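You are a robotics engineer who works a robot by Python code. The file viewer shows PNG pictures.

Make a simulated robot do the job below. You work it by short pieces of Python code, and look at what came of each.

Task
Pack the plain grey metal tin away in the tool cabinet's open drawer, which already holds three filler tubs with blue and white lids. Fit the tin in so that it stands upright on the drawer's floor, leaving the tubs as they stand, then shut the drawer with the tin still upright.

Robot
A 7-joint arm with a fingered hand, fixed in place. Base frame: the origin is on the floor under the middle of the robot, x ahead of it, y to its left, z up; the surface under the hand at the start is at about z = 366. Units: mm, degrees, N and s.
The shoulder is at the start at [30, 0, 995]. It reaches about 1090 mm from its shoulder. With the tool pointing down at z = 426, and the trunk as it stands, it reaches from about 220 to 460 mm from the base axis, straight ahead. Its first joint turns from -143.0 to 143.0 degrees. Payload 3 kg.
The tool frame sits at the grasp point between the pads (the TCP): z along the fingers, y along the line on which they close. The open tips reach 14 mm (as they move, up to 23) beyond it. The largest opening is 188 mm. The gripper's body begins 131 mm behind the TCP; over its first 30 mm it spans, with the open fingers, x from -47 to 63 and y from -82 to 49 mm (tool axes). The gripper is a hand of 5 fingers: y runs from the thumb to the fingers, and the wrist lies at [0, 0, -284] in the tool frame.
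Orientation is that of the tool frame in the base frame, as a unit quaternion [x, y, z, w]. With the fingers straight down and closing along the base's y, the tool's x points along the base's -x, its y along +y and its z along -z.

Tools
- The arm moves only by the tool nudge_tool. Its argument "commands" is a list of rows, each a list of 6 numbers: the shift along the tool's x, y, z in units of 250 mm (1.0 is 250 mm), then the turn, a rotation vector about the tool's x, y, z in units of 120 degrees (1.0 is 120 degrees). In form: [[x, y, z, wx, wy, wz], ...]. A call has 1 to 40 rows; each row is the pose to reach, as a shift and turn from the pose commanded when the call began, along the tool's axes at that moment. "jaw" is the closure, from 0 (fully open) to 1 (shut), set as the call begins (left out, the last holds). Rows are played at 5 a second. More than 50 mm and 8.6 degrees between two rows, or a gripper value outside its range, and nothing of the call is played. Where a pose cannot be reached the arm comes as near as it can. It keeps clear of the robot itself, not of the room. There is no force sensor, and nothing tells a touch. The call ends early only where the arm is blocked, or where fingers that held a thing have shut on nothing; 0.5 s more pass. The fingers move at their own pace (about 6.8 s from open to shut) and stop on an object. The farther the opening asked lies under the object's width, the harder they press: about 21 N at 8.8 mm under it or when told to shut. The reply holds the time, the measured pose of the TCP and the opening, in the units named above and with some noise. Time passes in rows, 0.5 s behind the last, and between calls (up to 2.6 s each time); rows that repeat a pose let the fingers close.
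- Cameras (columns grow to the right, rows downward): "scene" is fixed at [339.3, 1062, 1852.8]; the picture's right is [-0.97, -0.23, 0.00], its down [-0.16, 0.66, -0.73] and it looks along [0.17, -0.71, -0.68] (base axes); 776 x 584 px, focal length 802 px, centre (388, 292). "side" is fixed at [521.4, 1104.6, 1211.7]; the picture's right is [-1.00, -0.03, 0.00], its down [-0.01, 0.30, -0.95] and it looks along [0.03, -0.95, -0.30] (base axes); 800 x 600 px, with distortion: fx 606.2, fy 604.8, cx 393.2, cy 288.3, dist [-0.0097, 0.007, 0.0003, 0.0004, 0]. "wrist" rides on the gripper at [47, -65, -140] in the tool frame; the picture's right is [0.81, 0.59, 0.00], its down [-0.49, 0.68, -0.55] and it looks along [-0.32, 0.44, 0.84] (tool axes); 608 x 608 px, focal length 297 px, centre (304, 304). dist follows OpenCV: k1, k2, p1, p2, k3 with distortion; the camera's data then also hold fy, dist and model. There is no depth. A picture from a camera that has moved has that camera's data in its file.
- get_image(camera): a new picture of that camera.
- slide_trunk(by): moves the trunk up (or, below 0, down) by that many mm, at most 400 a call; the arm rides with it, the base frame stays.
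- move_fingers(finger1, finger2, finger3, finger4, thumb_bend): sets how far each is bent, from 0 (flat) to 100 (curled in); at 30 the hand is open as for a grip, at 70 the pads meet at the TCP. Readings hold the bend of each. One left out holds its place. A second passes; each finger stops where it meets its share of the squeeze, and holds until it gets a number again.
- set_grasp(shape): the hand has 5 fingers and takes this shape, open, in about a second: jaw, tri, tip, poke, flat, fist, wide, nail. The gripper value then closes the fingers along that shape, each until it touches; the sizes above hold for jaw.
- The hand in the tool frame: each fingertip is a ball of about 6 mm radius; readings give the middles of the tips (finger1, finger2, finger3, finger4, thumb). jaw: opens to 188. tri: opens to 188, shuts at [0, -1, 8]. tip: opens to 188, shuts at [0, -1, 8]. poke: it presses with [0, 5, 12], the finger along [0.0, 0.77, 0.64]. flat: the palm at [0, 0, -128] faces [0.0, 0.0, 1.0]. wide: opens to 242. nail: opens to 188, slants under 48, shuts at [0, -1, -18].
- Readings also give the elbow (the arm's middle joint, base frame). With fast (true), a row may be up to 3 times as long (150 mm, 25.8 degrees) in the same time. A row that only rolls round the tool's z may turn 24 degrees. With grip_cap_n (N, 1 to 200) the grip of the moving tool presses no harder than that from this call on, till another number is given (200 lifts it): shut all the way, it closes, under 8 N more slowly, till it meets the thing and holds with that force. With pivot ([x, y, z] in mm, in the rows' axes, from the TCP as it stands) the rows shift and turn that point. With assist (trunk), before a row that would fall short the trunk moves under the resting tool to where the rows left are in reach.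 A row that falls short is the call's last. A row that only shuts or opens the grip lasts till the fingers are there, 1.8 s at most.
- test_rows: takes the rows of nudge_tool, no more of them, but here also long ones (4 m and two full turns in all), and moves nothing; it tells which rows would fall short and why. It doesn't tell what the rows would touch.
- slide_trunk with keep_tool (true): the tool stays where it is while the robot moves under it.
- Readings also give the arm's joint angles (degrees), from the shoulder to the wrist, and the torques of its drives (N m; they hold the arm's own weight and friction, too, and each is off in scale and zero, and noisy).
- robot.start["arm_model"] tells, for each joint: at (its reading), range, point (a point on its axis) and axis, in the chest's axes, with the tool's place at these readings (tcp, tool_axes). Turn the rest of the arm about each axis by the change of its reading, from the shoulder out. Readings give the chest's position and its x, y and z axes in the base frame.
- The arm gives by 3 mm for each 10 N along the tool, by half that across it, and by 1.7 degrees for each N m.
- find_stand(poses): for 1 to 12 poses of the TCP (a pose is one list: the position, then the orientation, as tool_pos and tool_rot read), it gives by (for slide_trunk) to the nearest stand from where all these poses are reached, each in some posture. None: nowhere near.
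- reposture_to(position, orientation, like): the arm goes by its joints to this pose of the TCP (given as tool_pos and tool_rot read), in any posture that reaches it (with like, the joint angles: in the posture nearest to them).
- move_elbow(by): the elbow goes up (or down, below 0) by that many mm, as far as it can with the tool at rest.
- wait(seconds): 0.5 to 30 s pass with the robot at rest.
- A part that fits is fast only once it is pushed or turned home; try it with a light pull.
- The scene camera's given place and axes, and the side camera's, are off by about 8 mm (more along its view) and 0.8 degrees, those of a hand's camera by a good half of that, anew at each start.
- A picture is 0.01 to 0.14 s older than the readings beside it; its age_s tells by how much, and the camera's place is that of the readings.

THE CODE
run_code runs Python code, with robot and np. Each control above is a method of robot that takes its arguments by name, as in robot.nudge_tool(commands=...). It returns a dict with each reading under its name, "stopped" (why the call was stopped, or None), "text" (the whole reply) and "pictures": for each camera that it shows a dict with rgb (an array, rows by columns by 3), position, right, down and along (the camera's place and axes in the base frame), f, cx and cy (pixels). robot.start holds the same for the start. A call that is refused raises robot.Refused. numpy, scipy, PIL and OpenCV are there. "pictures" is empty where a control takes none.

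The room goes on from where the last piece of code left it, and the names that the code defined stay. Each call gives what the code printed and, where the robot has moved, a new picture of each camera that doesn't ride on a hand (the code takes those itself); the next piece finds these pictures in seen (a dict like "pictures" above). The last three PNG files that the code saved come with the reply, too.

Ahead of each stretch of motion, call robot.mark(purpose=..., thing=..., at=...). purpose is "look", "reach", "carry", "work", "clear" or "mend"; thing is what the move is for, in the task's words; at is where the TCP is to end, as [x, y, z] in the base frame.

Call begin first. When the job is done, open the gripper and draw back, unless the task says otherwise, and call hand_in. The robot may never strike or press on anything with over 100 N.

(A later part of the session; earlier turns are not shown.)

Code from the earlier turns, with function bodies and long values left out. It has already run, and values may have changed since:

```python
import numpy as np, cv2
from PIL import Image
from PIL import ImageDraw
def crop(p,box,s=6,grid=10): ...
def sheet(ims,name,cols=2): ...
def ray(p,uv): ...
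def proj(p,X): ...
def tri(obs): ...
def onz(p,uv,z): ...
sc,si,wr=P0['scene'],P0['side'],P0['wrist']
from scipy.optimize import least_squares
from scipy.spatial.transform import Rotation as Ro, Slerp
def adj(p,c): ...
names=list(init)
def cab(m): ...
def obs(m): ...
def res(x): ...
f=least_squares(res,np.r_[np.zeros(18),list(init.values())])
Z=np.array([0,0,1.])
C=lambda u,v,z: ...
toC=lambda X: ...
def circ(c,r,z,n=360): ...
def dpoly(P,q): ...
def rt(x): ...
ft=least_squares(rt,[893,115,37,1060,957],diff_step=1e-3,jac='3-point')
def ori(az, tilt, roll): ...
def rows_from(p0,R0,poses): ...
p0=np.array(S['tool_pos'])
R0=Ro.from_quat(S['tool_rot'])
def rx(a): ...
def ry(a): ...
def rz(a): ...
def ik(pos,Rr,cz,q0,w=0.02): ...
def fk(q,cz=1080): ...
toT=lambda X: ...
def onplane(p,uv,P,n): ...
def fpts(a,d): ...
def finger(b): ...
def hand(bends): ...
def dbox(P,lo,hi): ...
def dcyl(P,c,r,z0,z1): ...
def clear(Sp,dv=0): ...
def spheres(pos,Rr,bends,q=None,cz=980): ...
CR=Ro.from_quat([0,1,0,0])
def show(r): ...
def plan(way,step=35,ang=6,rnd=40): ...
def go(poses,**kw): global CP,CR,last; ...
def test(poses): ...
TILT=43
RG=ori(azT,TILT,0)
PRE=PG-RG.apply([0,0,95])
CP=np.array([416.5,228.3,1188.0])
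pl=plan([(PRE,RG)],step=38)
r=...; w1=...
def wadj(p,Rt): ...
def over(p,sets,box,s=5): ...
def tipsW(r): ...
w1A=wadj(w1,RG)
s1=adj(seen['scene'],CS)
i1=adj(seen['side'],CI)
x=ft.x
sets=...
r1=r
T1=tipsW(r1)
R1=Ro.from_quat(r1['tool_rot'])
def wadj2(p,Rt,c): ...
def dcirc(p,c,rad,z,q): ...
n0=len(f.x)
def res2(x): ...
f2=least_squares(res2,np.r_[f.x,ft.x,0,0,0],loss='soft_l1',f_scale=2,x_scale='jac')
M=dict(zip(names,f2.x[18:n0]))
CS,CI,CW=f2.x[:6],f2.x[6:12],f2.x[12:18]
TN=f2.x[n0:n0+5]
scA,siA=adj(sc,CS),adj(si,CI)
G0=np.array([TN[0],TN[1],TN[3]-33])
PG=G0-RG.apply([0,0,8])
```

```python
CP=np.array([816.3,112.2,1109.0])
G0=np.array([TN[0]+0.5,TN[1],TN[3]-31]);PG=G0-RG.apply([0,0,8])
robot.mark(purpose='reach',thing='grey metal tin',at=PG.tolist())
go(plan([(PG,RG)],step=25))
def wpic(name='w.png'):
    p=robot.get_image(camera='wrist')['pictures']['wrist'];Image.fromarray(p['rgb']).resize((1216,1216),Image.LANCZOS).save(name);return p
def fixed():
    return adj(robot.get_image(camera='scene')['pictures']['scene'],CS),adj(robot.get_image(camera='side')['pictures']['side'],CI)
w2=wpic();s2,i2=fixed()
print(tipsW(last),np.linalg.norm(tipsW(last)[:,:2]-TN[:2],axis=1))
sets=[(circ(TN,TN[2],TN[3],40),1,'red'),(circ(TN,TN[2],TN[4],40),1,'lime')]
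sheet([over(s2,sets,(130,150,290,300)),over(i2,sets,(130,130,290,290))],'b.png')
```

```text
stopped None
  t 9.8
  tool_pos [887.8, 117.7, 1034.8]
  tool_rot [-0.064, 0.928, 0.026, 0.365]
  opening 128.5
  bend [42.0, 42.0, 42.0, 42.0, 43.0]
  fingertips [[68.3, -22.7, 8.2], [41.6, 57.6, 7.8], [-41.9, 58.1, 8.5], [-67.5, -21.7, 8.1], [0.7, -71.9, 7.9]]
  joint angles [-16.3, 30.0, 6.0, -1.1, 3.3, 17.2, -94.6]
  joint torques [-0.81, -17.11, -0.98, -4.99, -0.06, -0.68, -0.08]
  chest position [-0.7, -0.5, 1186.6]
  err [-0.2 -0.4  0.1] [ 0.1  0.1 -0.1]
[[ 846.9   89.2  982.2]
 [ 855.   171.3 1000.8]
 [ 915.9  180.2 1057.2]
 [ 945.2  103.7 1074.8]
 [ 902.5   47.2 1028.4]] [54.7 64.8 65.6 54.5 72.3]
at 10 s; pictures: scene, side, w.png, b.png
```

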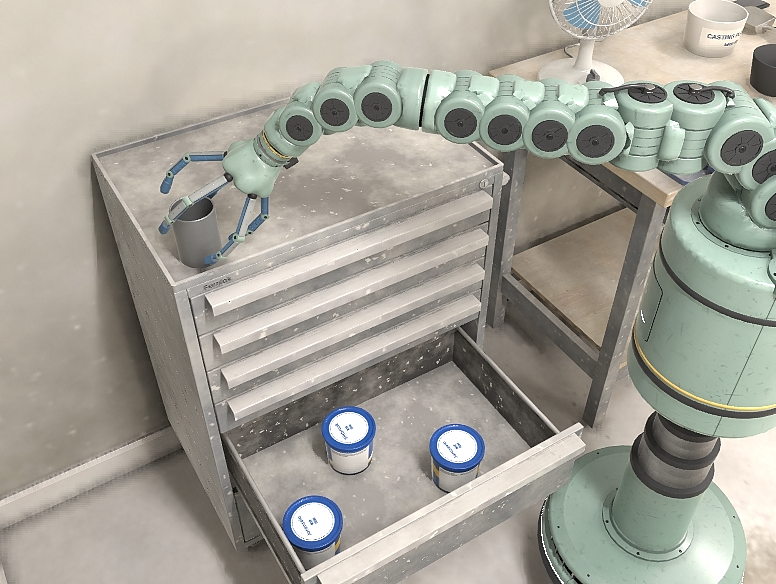

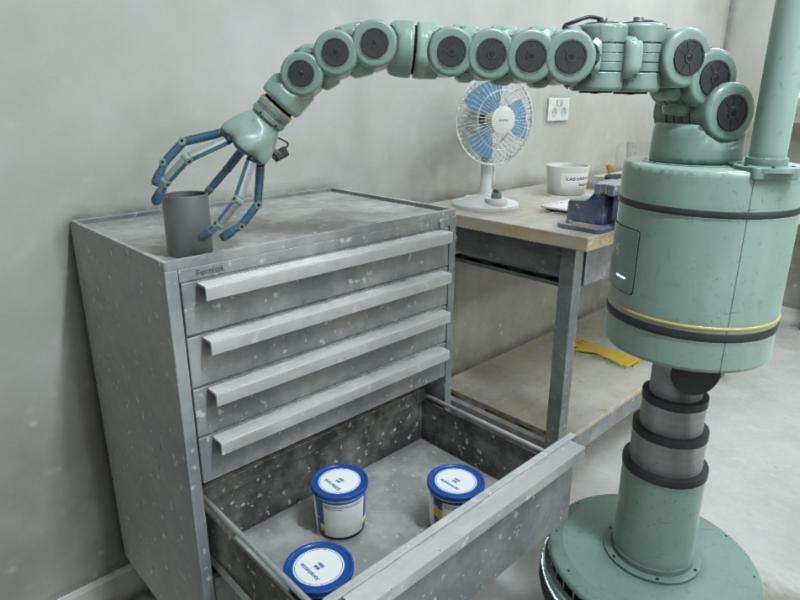

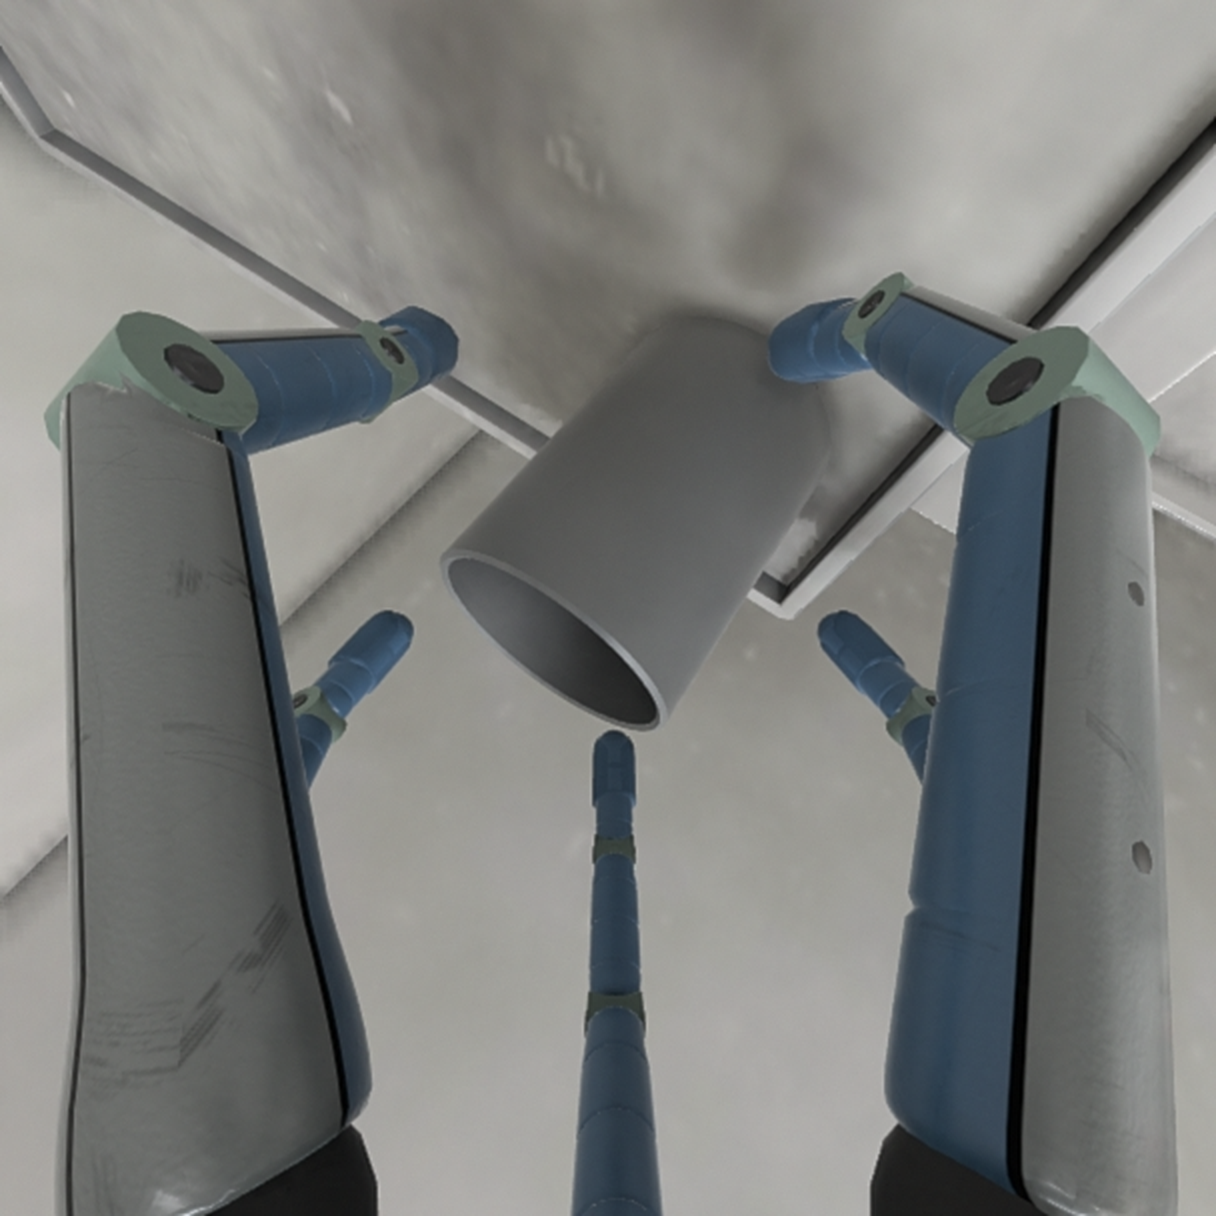

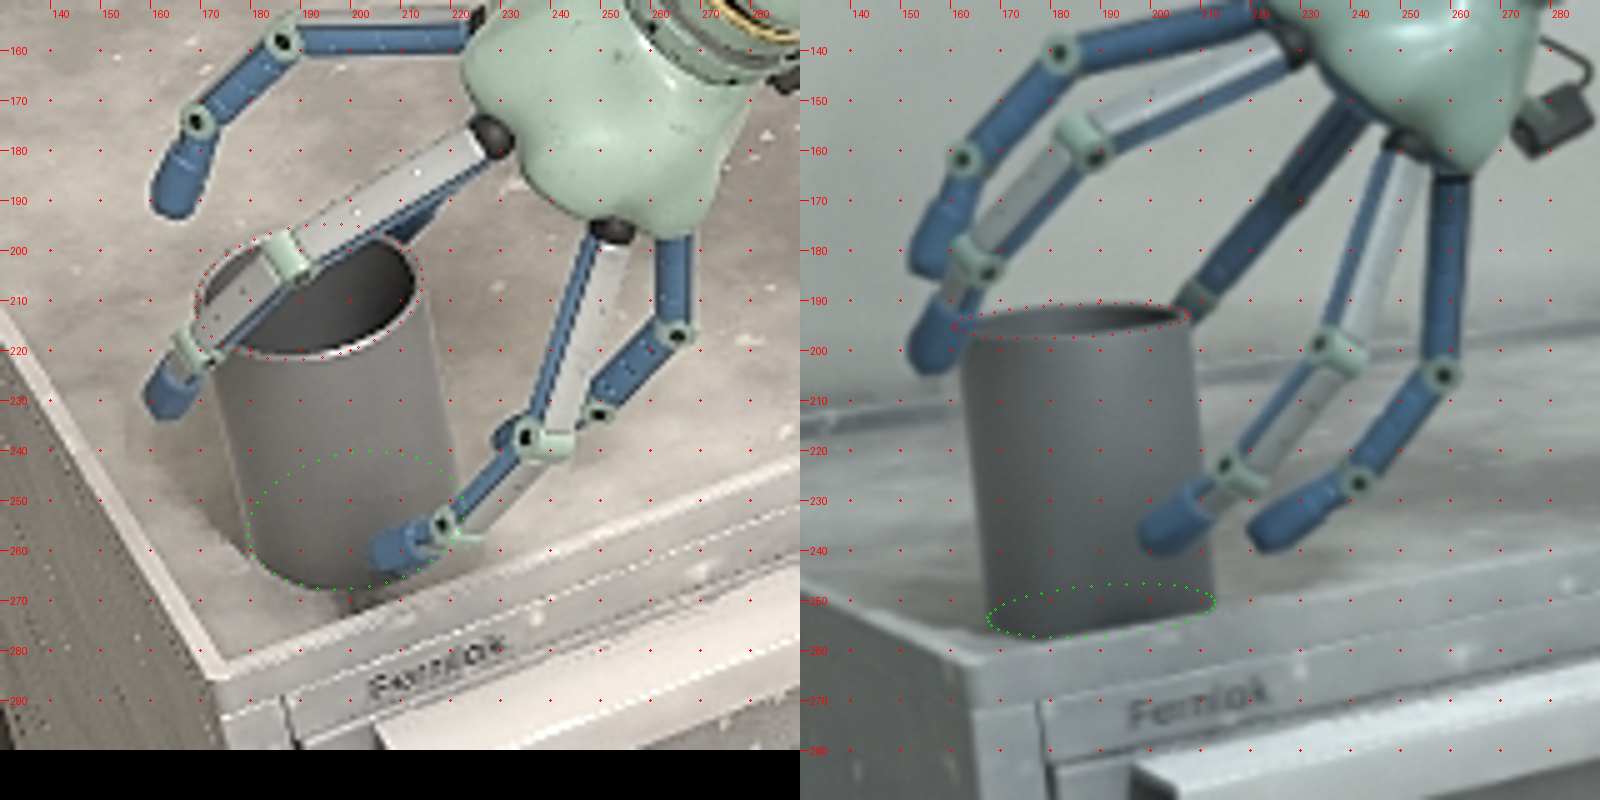

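```python
r=robot.move_fingers(finger2=57,finger3=57,thumb_bend=59);show(r);print(r['text'])
w3=wpic();s2,i2=fixed()
print(tipsW(r),np.linalg.norm(tipsW(r)[:,:2]-TN[:2],axis=1))
sheet([over(s2,sets,(130,150,290,300)),over(i2,sets,(130,130,290,290))],'b.png')
```

```text
stopped None
  t 11.1
  tool_pos [888.0, 117.6, 1035.3]
  tool_rot [-0.065, 0.928, 0.026, 0.367]
  opening 54.9
  bend [42.0, 54.0, 53.0, 42.0, 57.0]
  fingertips [[68.3, -22.7, 8.2], [25.7, 35.4, 8.6], [-26.3, 35.2, 9.8], [-67.5, -21.7, 8.1], [0.1, -39.5, 8.6]]
  joint angles [-16.3, 30.0, 6.0, -1.2, 3.1, 17.2, -94.6]
  joint torques [-0.45, -16.29, -2.32, -3.83, 0.33, -0.61, -0.11]
  chest position [-0.6, -0.6, 1186.6]
  err [ 0.  -0.5  0.6] [ 0.1 -0.2  0. ]
t: 11.1
tool_pos: [888.0, 117.6, 1035.3]
tool_rot: [-0.065, 0.928, 0.026, 0.367]
opening: 54.9
shape: fingers
bend: [42.0, 54.0, 53.0, 42.0, 57.0]
fingertips: [[68.3, -22.7, 8.2], [25.7, 35.4, 8.6], [-26.3, 35.2, 9.8], [-67.5, -21.7, 8.1], [0.1, -39.5, 8.6]]
joint angles: [-16.3, 30.0, 6.0, -1.2, 3.1, 17.2, -94.6]
joint torques: [-0.45, -16.29, -2.32, -3.83, 0.33, -0.61, -0.11]
elbow: [467.7, 70.9, 1275.7]
trunk travel left (down, up): [-210.0, 280.0]
chest position: [-0.6, -0.6, 1186.6]
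chest axes: [[1.0, 0.0, 0.0], [0.0, 1.0, 0.0001], [0.0, -0.0001, 1.0]]
[[ 847.4   89.   982.6]
 [ 870.3  150.9 1011.5]
 [ 908.7  156.1 1046.2]
 [ 945.3  103.7 1075.5]
 [ 899.3   79.3 1028.9]] [54.4 39.2 40.5 54.5 40. ]
at 11 s; pictures: scene, side, w.png, b.png
```

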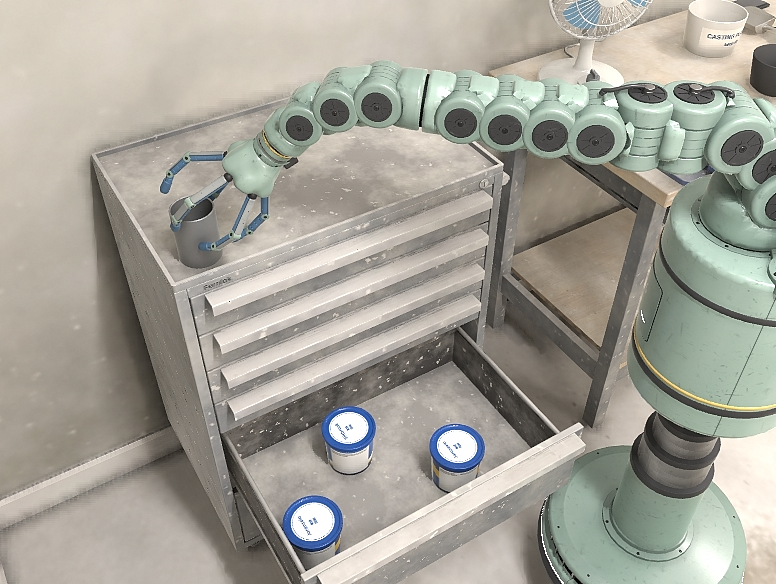

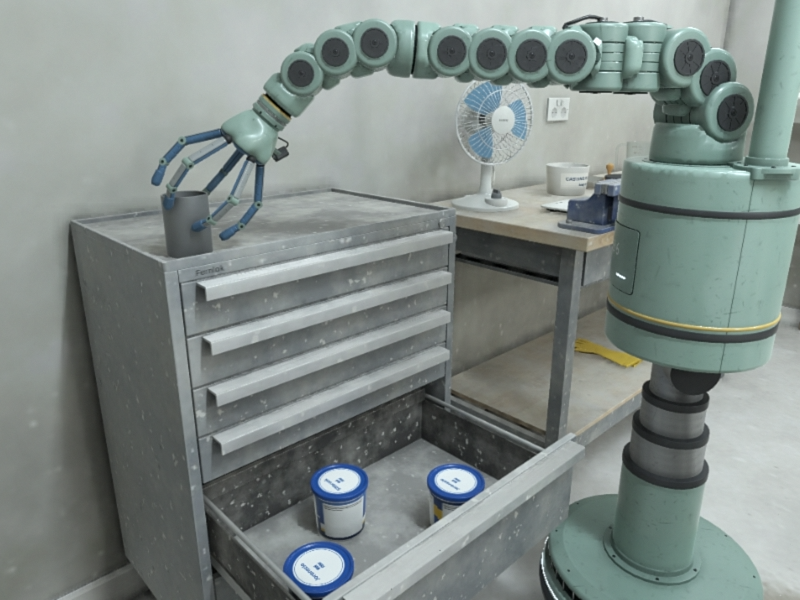

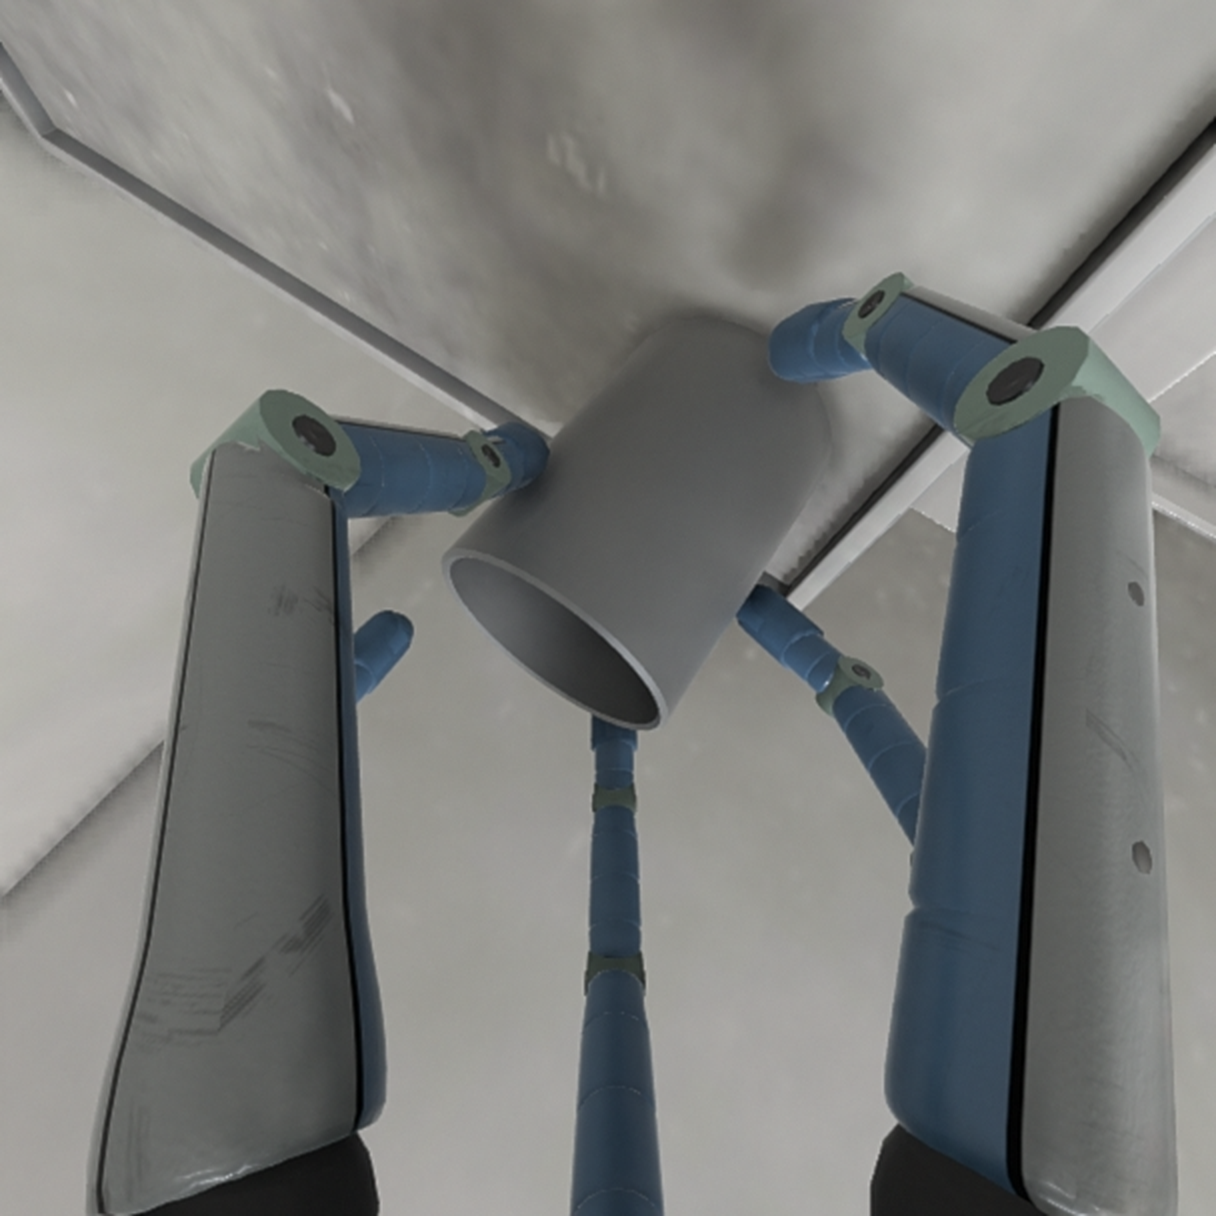

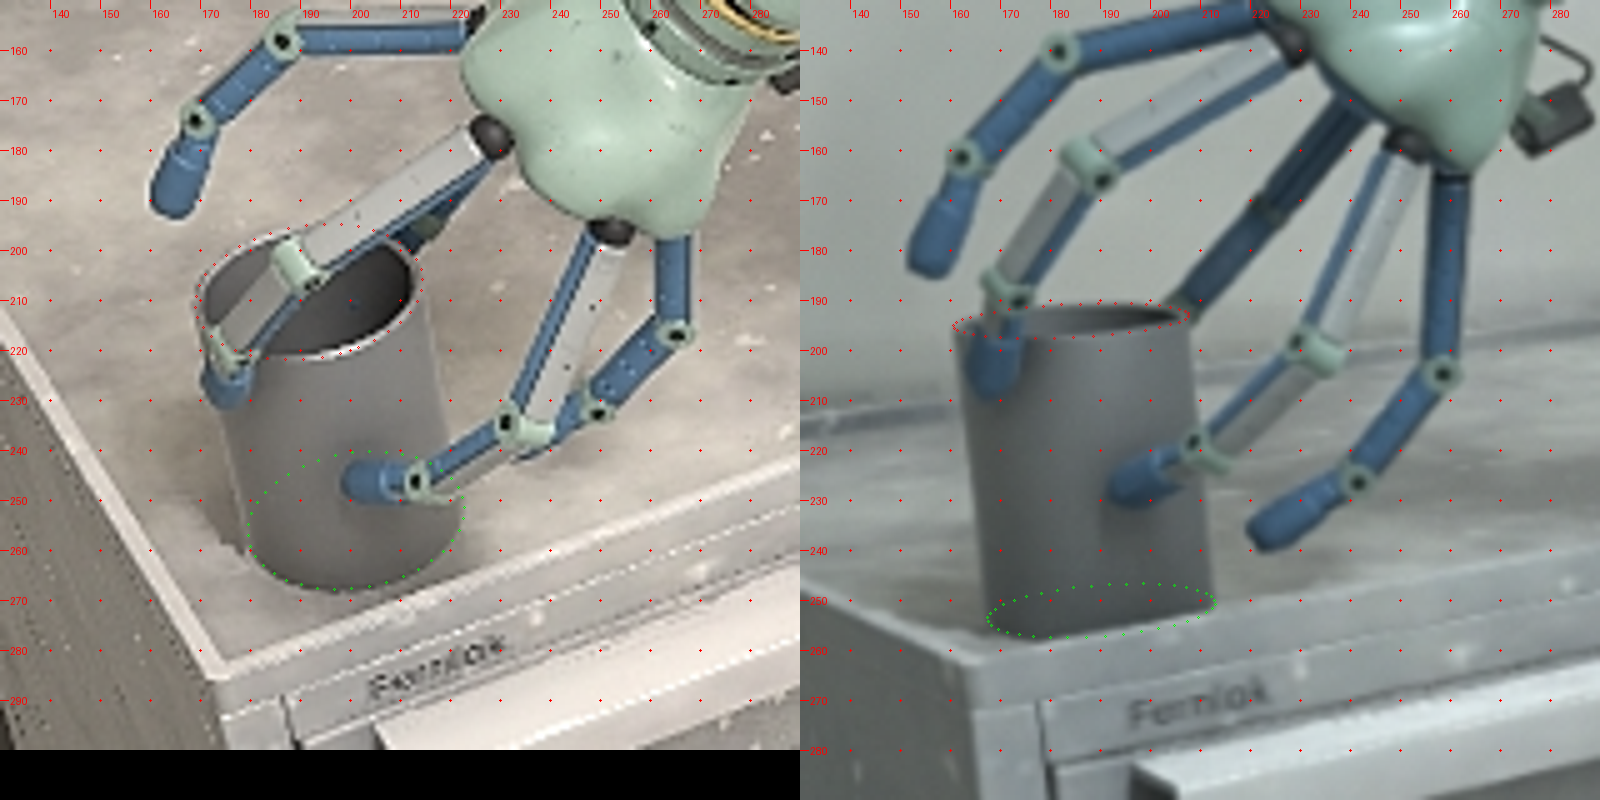

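```python
def finger(b):
    K=np.array([[[40,-140],[82.5,-73.5],[97.5,-28.5],[100,8]],[[40,-140],[82.4,-74.5],[85.5,-26.3],[71.5,8]],[[40,-140],[75,-69],[67,-22],[43.7,9]],[[40,-140],[52,-62],[34,-17],[6,8]]])
    from scipy.interpolate import interp1d
    return interp1d([30,42,54,70],K,axis=0)(b)
GRIP_P=np.array([887.9,117.65,1035.0]);TIN_T=RG.inv().apply(np.array([TN[0],TN[1],961.5])-GRIP_P)
out=[]
for u in range(230,290,5):
  for v in range(200,255,5):
    for da in(0,5,10,15):
        G=C(u,v,367);az=np.degrees(np.arctan2(G[1],G[0]-30))+da;Rr=ori(az,TILT,0);pos=G-Rr.apply(TIN_T)
        c=clear(spheres(pos,Rr,[42,46,46,42,48]));c.pop('floor');out.append((min(c.values()),u,v,da,min(c,key=c.get)))
out.sort(reverse=True)
for da in(0,5,10,15):print([o for o in out if o[3]==da][:4])
robot.mark(purpose='carry',thing='grey metal tin',at=C(245,225,441).tolist())
go(plan([(CP+[-12,2,45],RG)],step=20))
w4=wpic();s2,i2=fixed()
print(np.abs(w4['rgb'].astype(int)-w3['rgb'])[270:370,215:345].mean())
st=[(circ([0,0],150,z,60),1,c) for z,c in[(600,'red'),(650,'yellow')]]
sheet([over(scA,st,(540,230,776,520),3),over(siA,st,(540,200,800,490),3)],'b.png')
```

```text
[(15.0, 255, 225, 0, 'B'), (15.0, 255, 220, 0, 'B'), (15.0, 255, 215, 0, 'B'), (15.0, 250, 225, 0, 'B')]
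[(16.0, 230, 225, 5, 'B'), (16.0, 230, 220, 5, 'B'), (16.0, 230, 215, 5, 'B'), (16.0, 230, 210, 5, 'B')]
[(18.0, 230, 215, 10, 'B'), (17.0, 230, 230, 10, 'B'), (17.0, 230, 225, 10, 'B'), (17.0, 230, 220, 10, 'B')]
[(20.0, 230, 220, 15, 'C'), (19.0, 235, 220, 15, 'B'), (18.0, 235, 230, 15, 'B'), (18.0, 235, 225, 15, 'B')]
stopped None
  t 12.6
  tool_pos [876.8, 120.2, 1080.0]
  tool_rot [-0.065, 0.929, 0.026, 0.364]
  opening 54.7
  bend [42.0, 55.0, 53.0, 42.0, 58.0]
  fingertips [[68.3, -22.7, 8.2], [23.7, 32.9, 8.2], [-27.8, 37.4, 9.4], [-67.5, -21.7, 8.1], [0.4, -37.3, 9.0]]
  joint angles [-17.4, 26.7, 6.4, 1.7, 0.8, 16.6, -94.2]
  joint torques [-0.46, -24.7, -1.2, -10.93, 0.05, -3.34, -0.07]
  chest position [-0.3, -0.4, 1186.5]
  err [0.8 0.1 0.3] [0.  0.2 0. ]
18.84292307692308
at 13 s; pictures: scene, side, w.png, b.png
```

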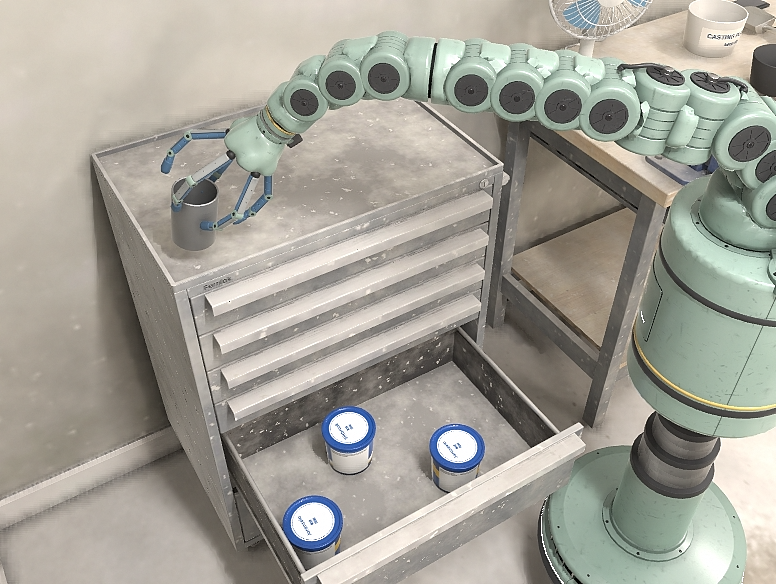

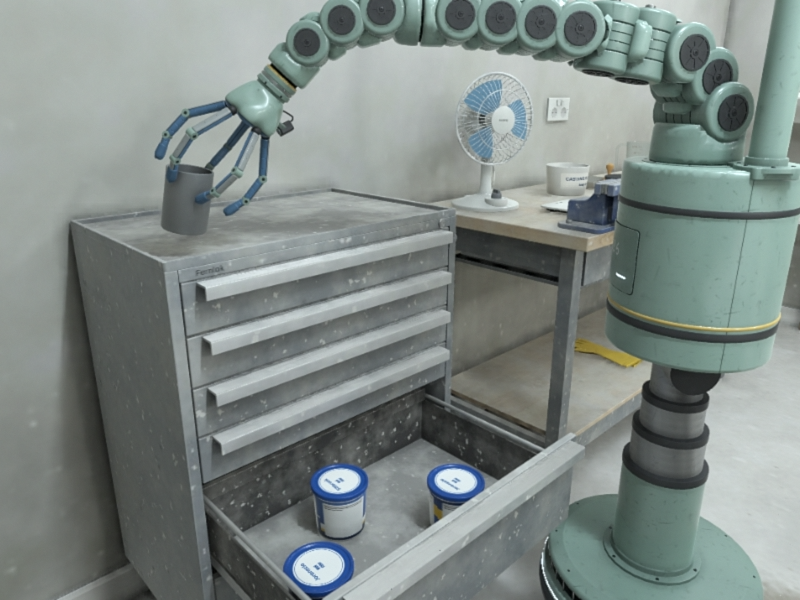

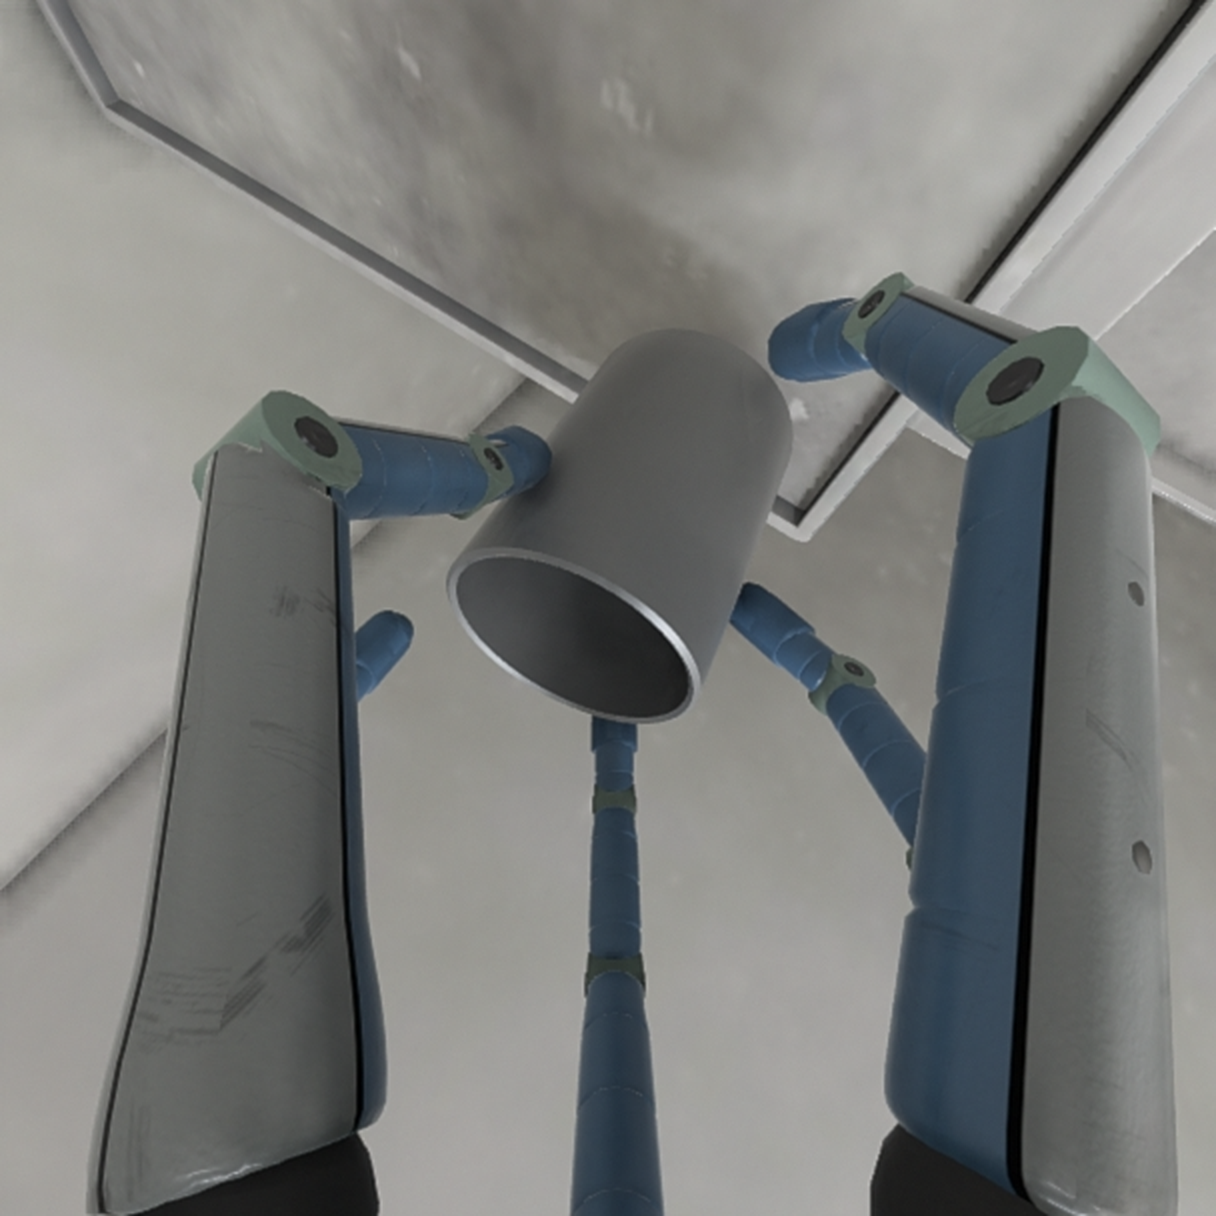

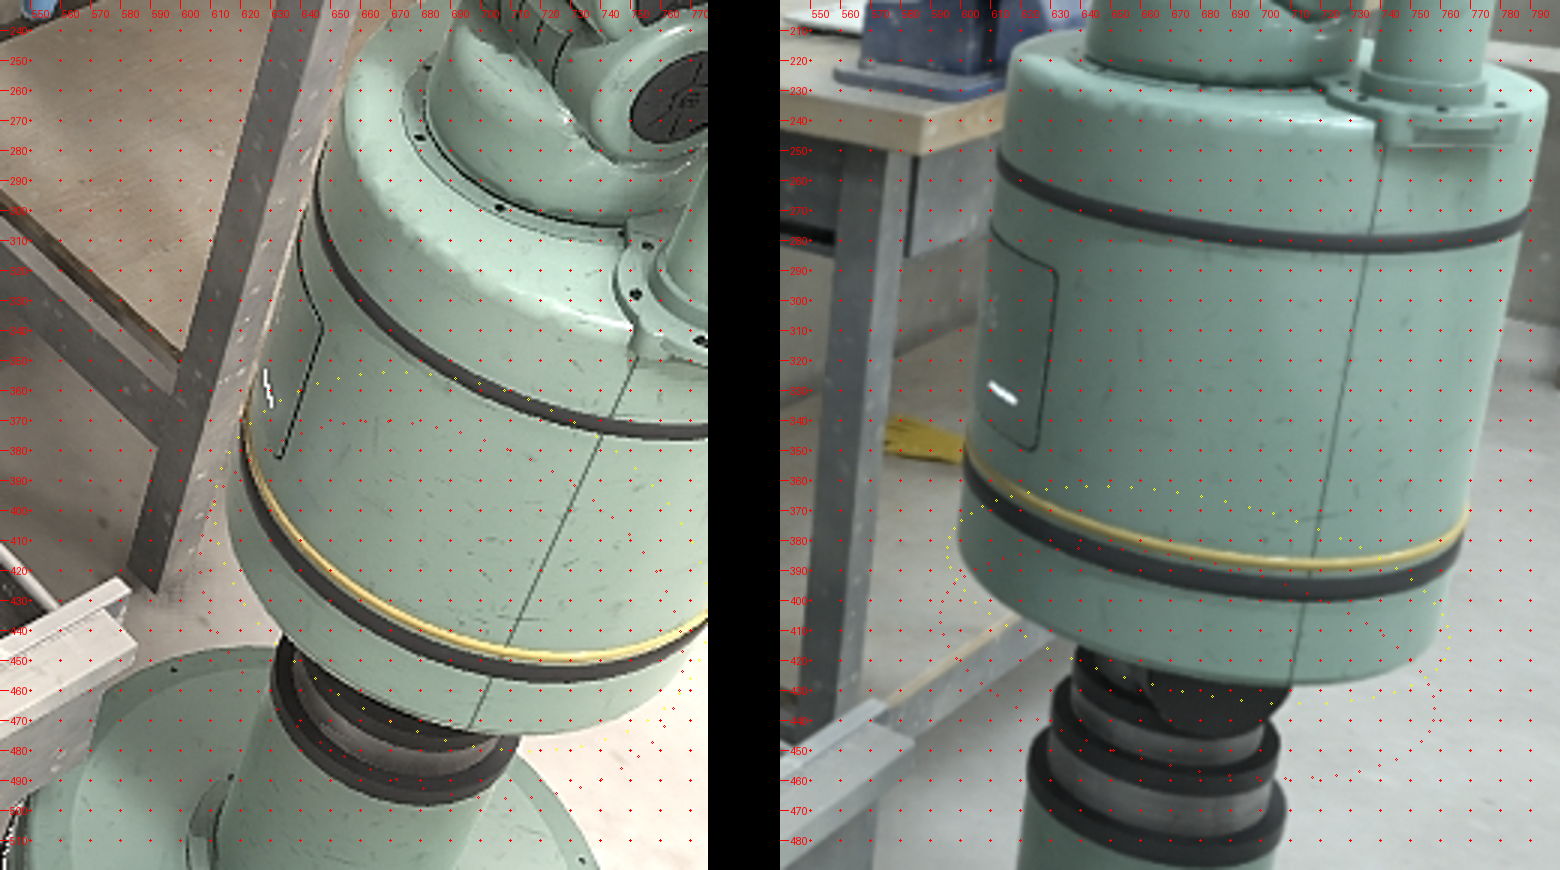

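```python
from scipy.ndimage import map_coordinates, gaussian_filter
# wrist camera in the tool frame
wA=adj(wr,CW);WT=dict(wA);WT['position']=R0.inv().apply(wA['position']-p0)
for k in('right','down','along'):WT[k]=R0.inv().apply(wA[k])
HT=98.4;RT=36.4
def tinT(x,n=120):
    # x: top centre in tool frame, 2 angles of down axis
    Rr=Ro.from_euler('YX',x[3:5],degrees=True);t=np.linspace(0,2*np.pi,n,endpoint=False)
    c=np.c_[RT*np.cos(t),RT*np.sin(t),0*t];return Rr.apply(c)+x[:3],Rr.apply(c+[0,0,HT])+x[:3],Rr.apply([0,0,1])
def dP(P,q):
    Q=np.roll(P,-1,0);t=Q-P;s=np.clip(((q-P)*t).sum(1)/(t*t).sum(1),0,1);i=np.argmin(np.linalg.norm(P+s[:,None]*t-q,axis=1));d=q-P[i];return (t[i,0]*d[1]-t[i,1]*d[0])/np.linalg.norm(t[i])
from scipy.spatial import ConvexHull
def fit_tin(rim,outl,x0):
    def r(x):
        T,B,_=tinT(x);T,B=proj(WT,T),proj(WT,B);A=np.vstack([T,B]);H=A[ConvexHull(A).vertices]
        return [dP(T,np.array(q)/2) for q in rim]+[dP(H,np.array(q)/2) for q in outl]
    g=least_squares(r,x0);print(g.x,np.array(g.fun));return g.x
x0=np.r_[RG.inv().apply(np.array([TN[0],TN[1],TN[3]])-GRIP_P),43,0];print(x0)
xa=fit_tin([(441,570),(470,548),(668,712),(645,730),(570,588),(540,687)],[(520,472),(580,408),(720,637),(790,526),(700,318),(832,440)],x0)
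xb=fit_tin([(446,588),(505,547),(701,685),(645,724),(620,588),(520,682)],[(490,510),(580,393),(685,329),(793,430),(770,525),(728,620),(765,368)],x0)
w5=robot.get_image(camera='wrist');print(w5['text']);w5=w5['pictures']['wrist']
def wov(p,x,box=(200,140,440,390),s=3):
    q=dict(WT);q['rgb']=p['rgb'];T,B,_=tinT(x,40);return over(q,[(T,1,'red'),(B,1,'lime')],box,s)
sheet([wov(w3,xa),wov(w4,xb),wov(w5,xb)],'a.png',2)
for x,rr in((xa,r),(xb,last)):
    _,_,d=tinT(x);F=np.array(rr['fingertips'])-x[:3];print('below rim',F@d,'radial',np.linalg.norm(F-np.outer(F@d,d),axis=1))
Rl=Ro.from_quat(last['tool_rot']);T,B,d=tinT(xb,40);st=[(Rl.apply(T)+last['tool_pos'],1,'red'),(Rl.apply(B)+last['tool_pos'],1,'lime')]
s2,i2=fixed();sheet([over(s2,st,(130,120,290,280)),over(i2,st,(130,100,290,260))],'b.png')
```

```text
[-20.7   0.5 -14.7  43.    0. ]
[-19.2   0.9 -14.9  40.9  -1.3] [ 0.3  1.6  0.9  0.7 -1.4 -0.9 -0.  -0.6  0.2 -0.2  0.1 -0.8]
[-15.3   3.5 -15.8  30.5   1.5] [ 0.5  0.2 -0.4  0.9  0.4 -0.1 -1.1 -0.9  0.6  0.5 -2.4  0.3  0.5]
taken
below rim [ 74.2  47.9  14.7 -14.8  29.5] radial [56.9 38.3 40.2 56.1 41.1]
below rim [63.7 39.7 14.5 -5.2 30.4] radial [64.8 37.3 41.6 62.4 40. ]
at 13 s; pictures: a.png, b.png
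```

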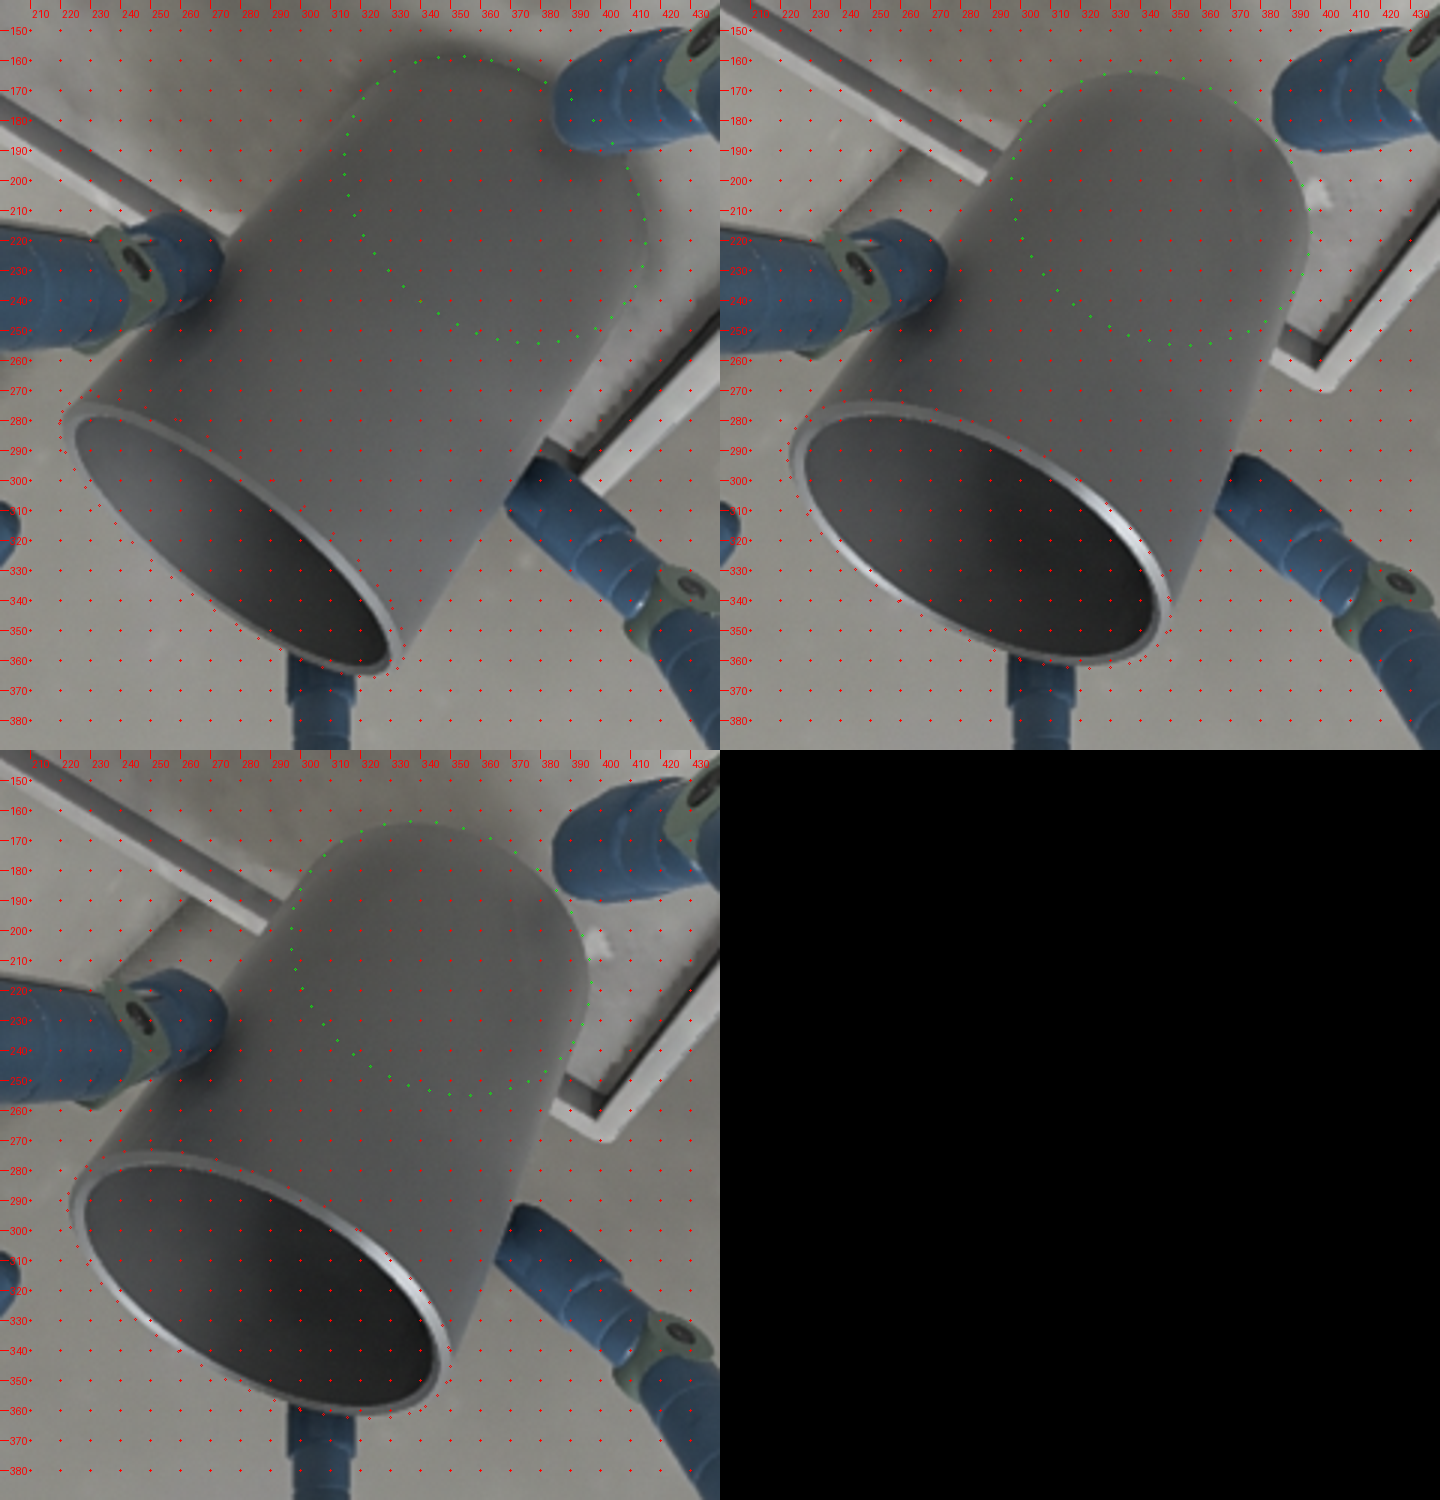

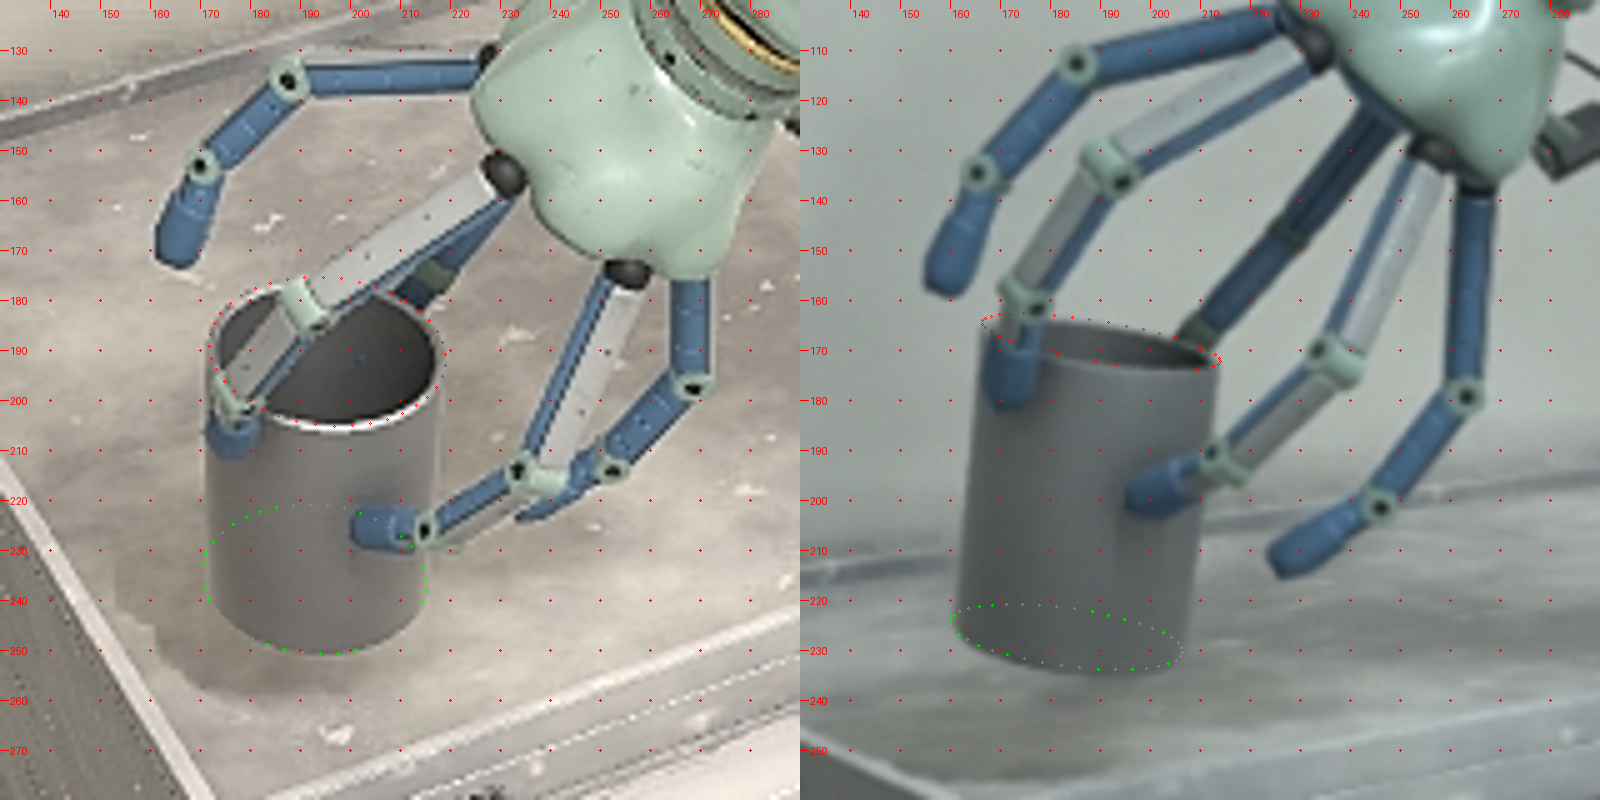

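```python
def place_pose(x,u,v,zb,da):
    _,_,d=tinT(x);G=C(u,v,zb);az=np.degrees(np.arctan2(G[1],G[0]-30))+da
    Rr=ori(az,0,0)*Ro.from_euler('YX',x[3:5],degrees=True).inv()
    return G-Rr.apply(x[:3]+HT*d),Rr
xc=xb+0.5*(x0-xa);print(xc)
out=[]
for u in range(230,310,5):
  for v in range(200,265,5):
    for da in(0,5,10):
        pos,Rr=place_pose(xc,u,v,367,da)
        c=clear(spheres(pos,Rr,[42,45,45,42,47]));fl=c.pop('floor');out.append((min(c.values()),u,v,da,min(c,key=c.get)))
out.sort(reverse=True);print(fl)
for da in(0,5,10):print([o for o in out if o[3]==da][:5])
PU,PV,DA=[o for o in out if o[3]==0][0][1:4]
PP,RP=place_pose(xc,PU,PV,367,DA);print(PP,robot.find_stand(poses=[list(PP)+list(RP.as_quat())])['text'])
for cz in(980,1000,1020,1040,1060):print(cz,*ik(PP,RP,cz,np.array([-20,33,0,22,0,-18,-90.])))
AB=np.r_[PP[:2],960];MID=CP+(AB-CP)*.5;MID[2]=1080
Rm=Slerp([0,1],Ro.concatenate([CR,RP]))(.5)
pl=plan([(MID,Rm),(AB,RP)],step=28);test(pl)
for pos,Rr in pl:
    T,B,_=tinT(xc,16);TS=np.c_[Rr.apply(np.vstack([T,B]))+pos,np.zeros(32)]
    c=clear(np.vstack([spheres(pos,Rr,[42,55,53,42,58]),TS]));print(pos,c['cab'],c['hand'])
```

```text
[-16.1   3.3 -15.7  31.5   2.1]
26.0
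[(26.0, 240, 220, 0, 'C'), (25.0, 245, 220, 0, 'B'), (25.0, 245, 215, 0, 'B'), (24.0, 240, 215, 0, 'C'), (23.0, 245, 225, 0, 'panel')]
[(28.0, 235, 225, 5, 'panel'), (27.0, 240, 225, 5, 'B'), (25.0, 240, 220, 5, 'A'), (24.0, 240, 230, 5, 'panel'), (24.0, 235, 230, 5, 'panel')]
[(26.0, 240, 230, 10, 'B'), (25.0, 240, 225, 10, 'A'), (24.0, 240, 235, 10, 'C'), (23.0, 235, 225, 10, 'C'), (22.0, 245, 235, 10, 'B')]
[571.  194.2 443.5] by: -200.0
980 [-17.2  31.6  -0.7  20.7  -5.   -9.8 -85.8] 0.0059957114094645785
1000 [-17.   33.   -0.8  19.5  -4.9  -9.5 -86. ] 0.006814277842422485
1020 [-16.8  34.4  -0.9  18.2  -4.8  -9.2 -86.1] 0.007979549162301754
1040 [-16.6  35.8  -1.   16.8  -4.9  -8.7 -86.2] 0.009574952008815333
1060 [-18.3  37.    0.1  15.6  -6.8  -8.3 -84.3] 3.872833817771116
15 every row is in reach
fingertips at the last pose, as now bent (base frame): [[528.0, 155.0, 917.0], [545.0, 219.0, 942.0], [585.0, 237.0, 968.0], [638.0, 193.0, 988.0], [589.0, 159.0, 951.0]]
[ 867.2  122.2 1079.7] 31.0 73.0
[ 849.5  126.5 1079.8] 31.0 70.0
[ 823.   132.9 1079.8] 32.0 70.0
[ 796.5  139.4 1079.9] 34.0 71.0
[ 770.   145.8 1079.9] 38.0 72.0
[ 744.1  152.1 1078.1] 43.0 73.0
[ 719.9  158.  1071.1] 53.0 69.0
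[ 697.4  163.5 1059. ] 67.0 64.0
[ 676.2  168.6 1042.8] 84.0 65.0
[ 655.2  173.7 1026.3] 103.0 74.0
[ 634.1  178.9 1009.7] 120.0 90.0
[613.1 184.  993.1] 130.0 109.0
[592.1 189.1 976.6] 144.0 125.0
[578.  192.5 965.5] 155.0 131.0
[571.  194.2 960. ] 160.0 135.0
at 13 s; pictures: scene, side
```

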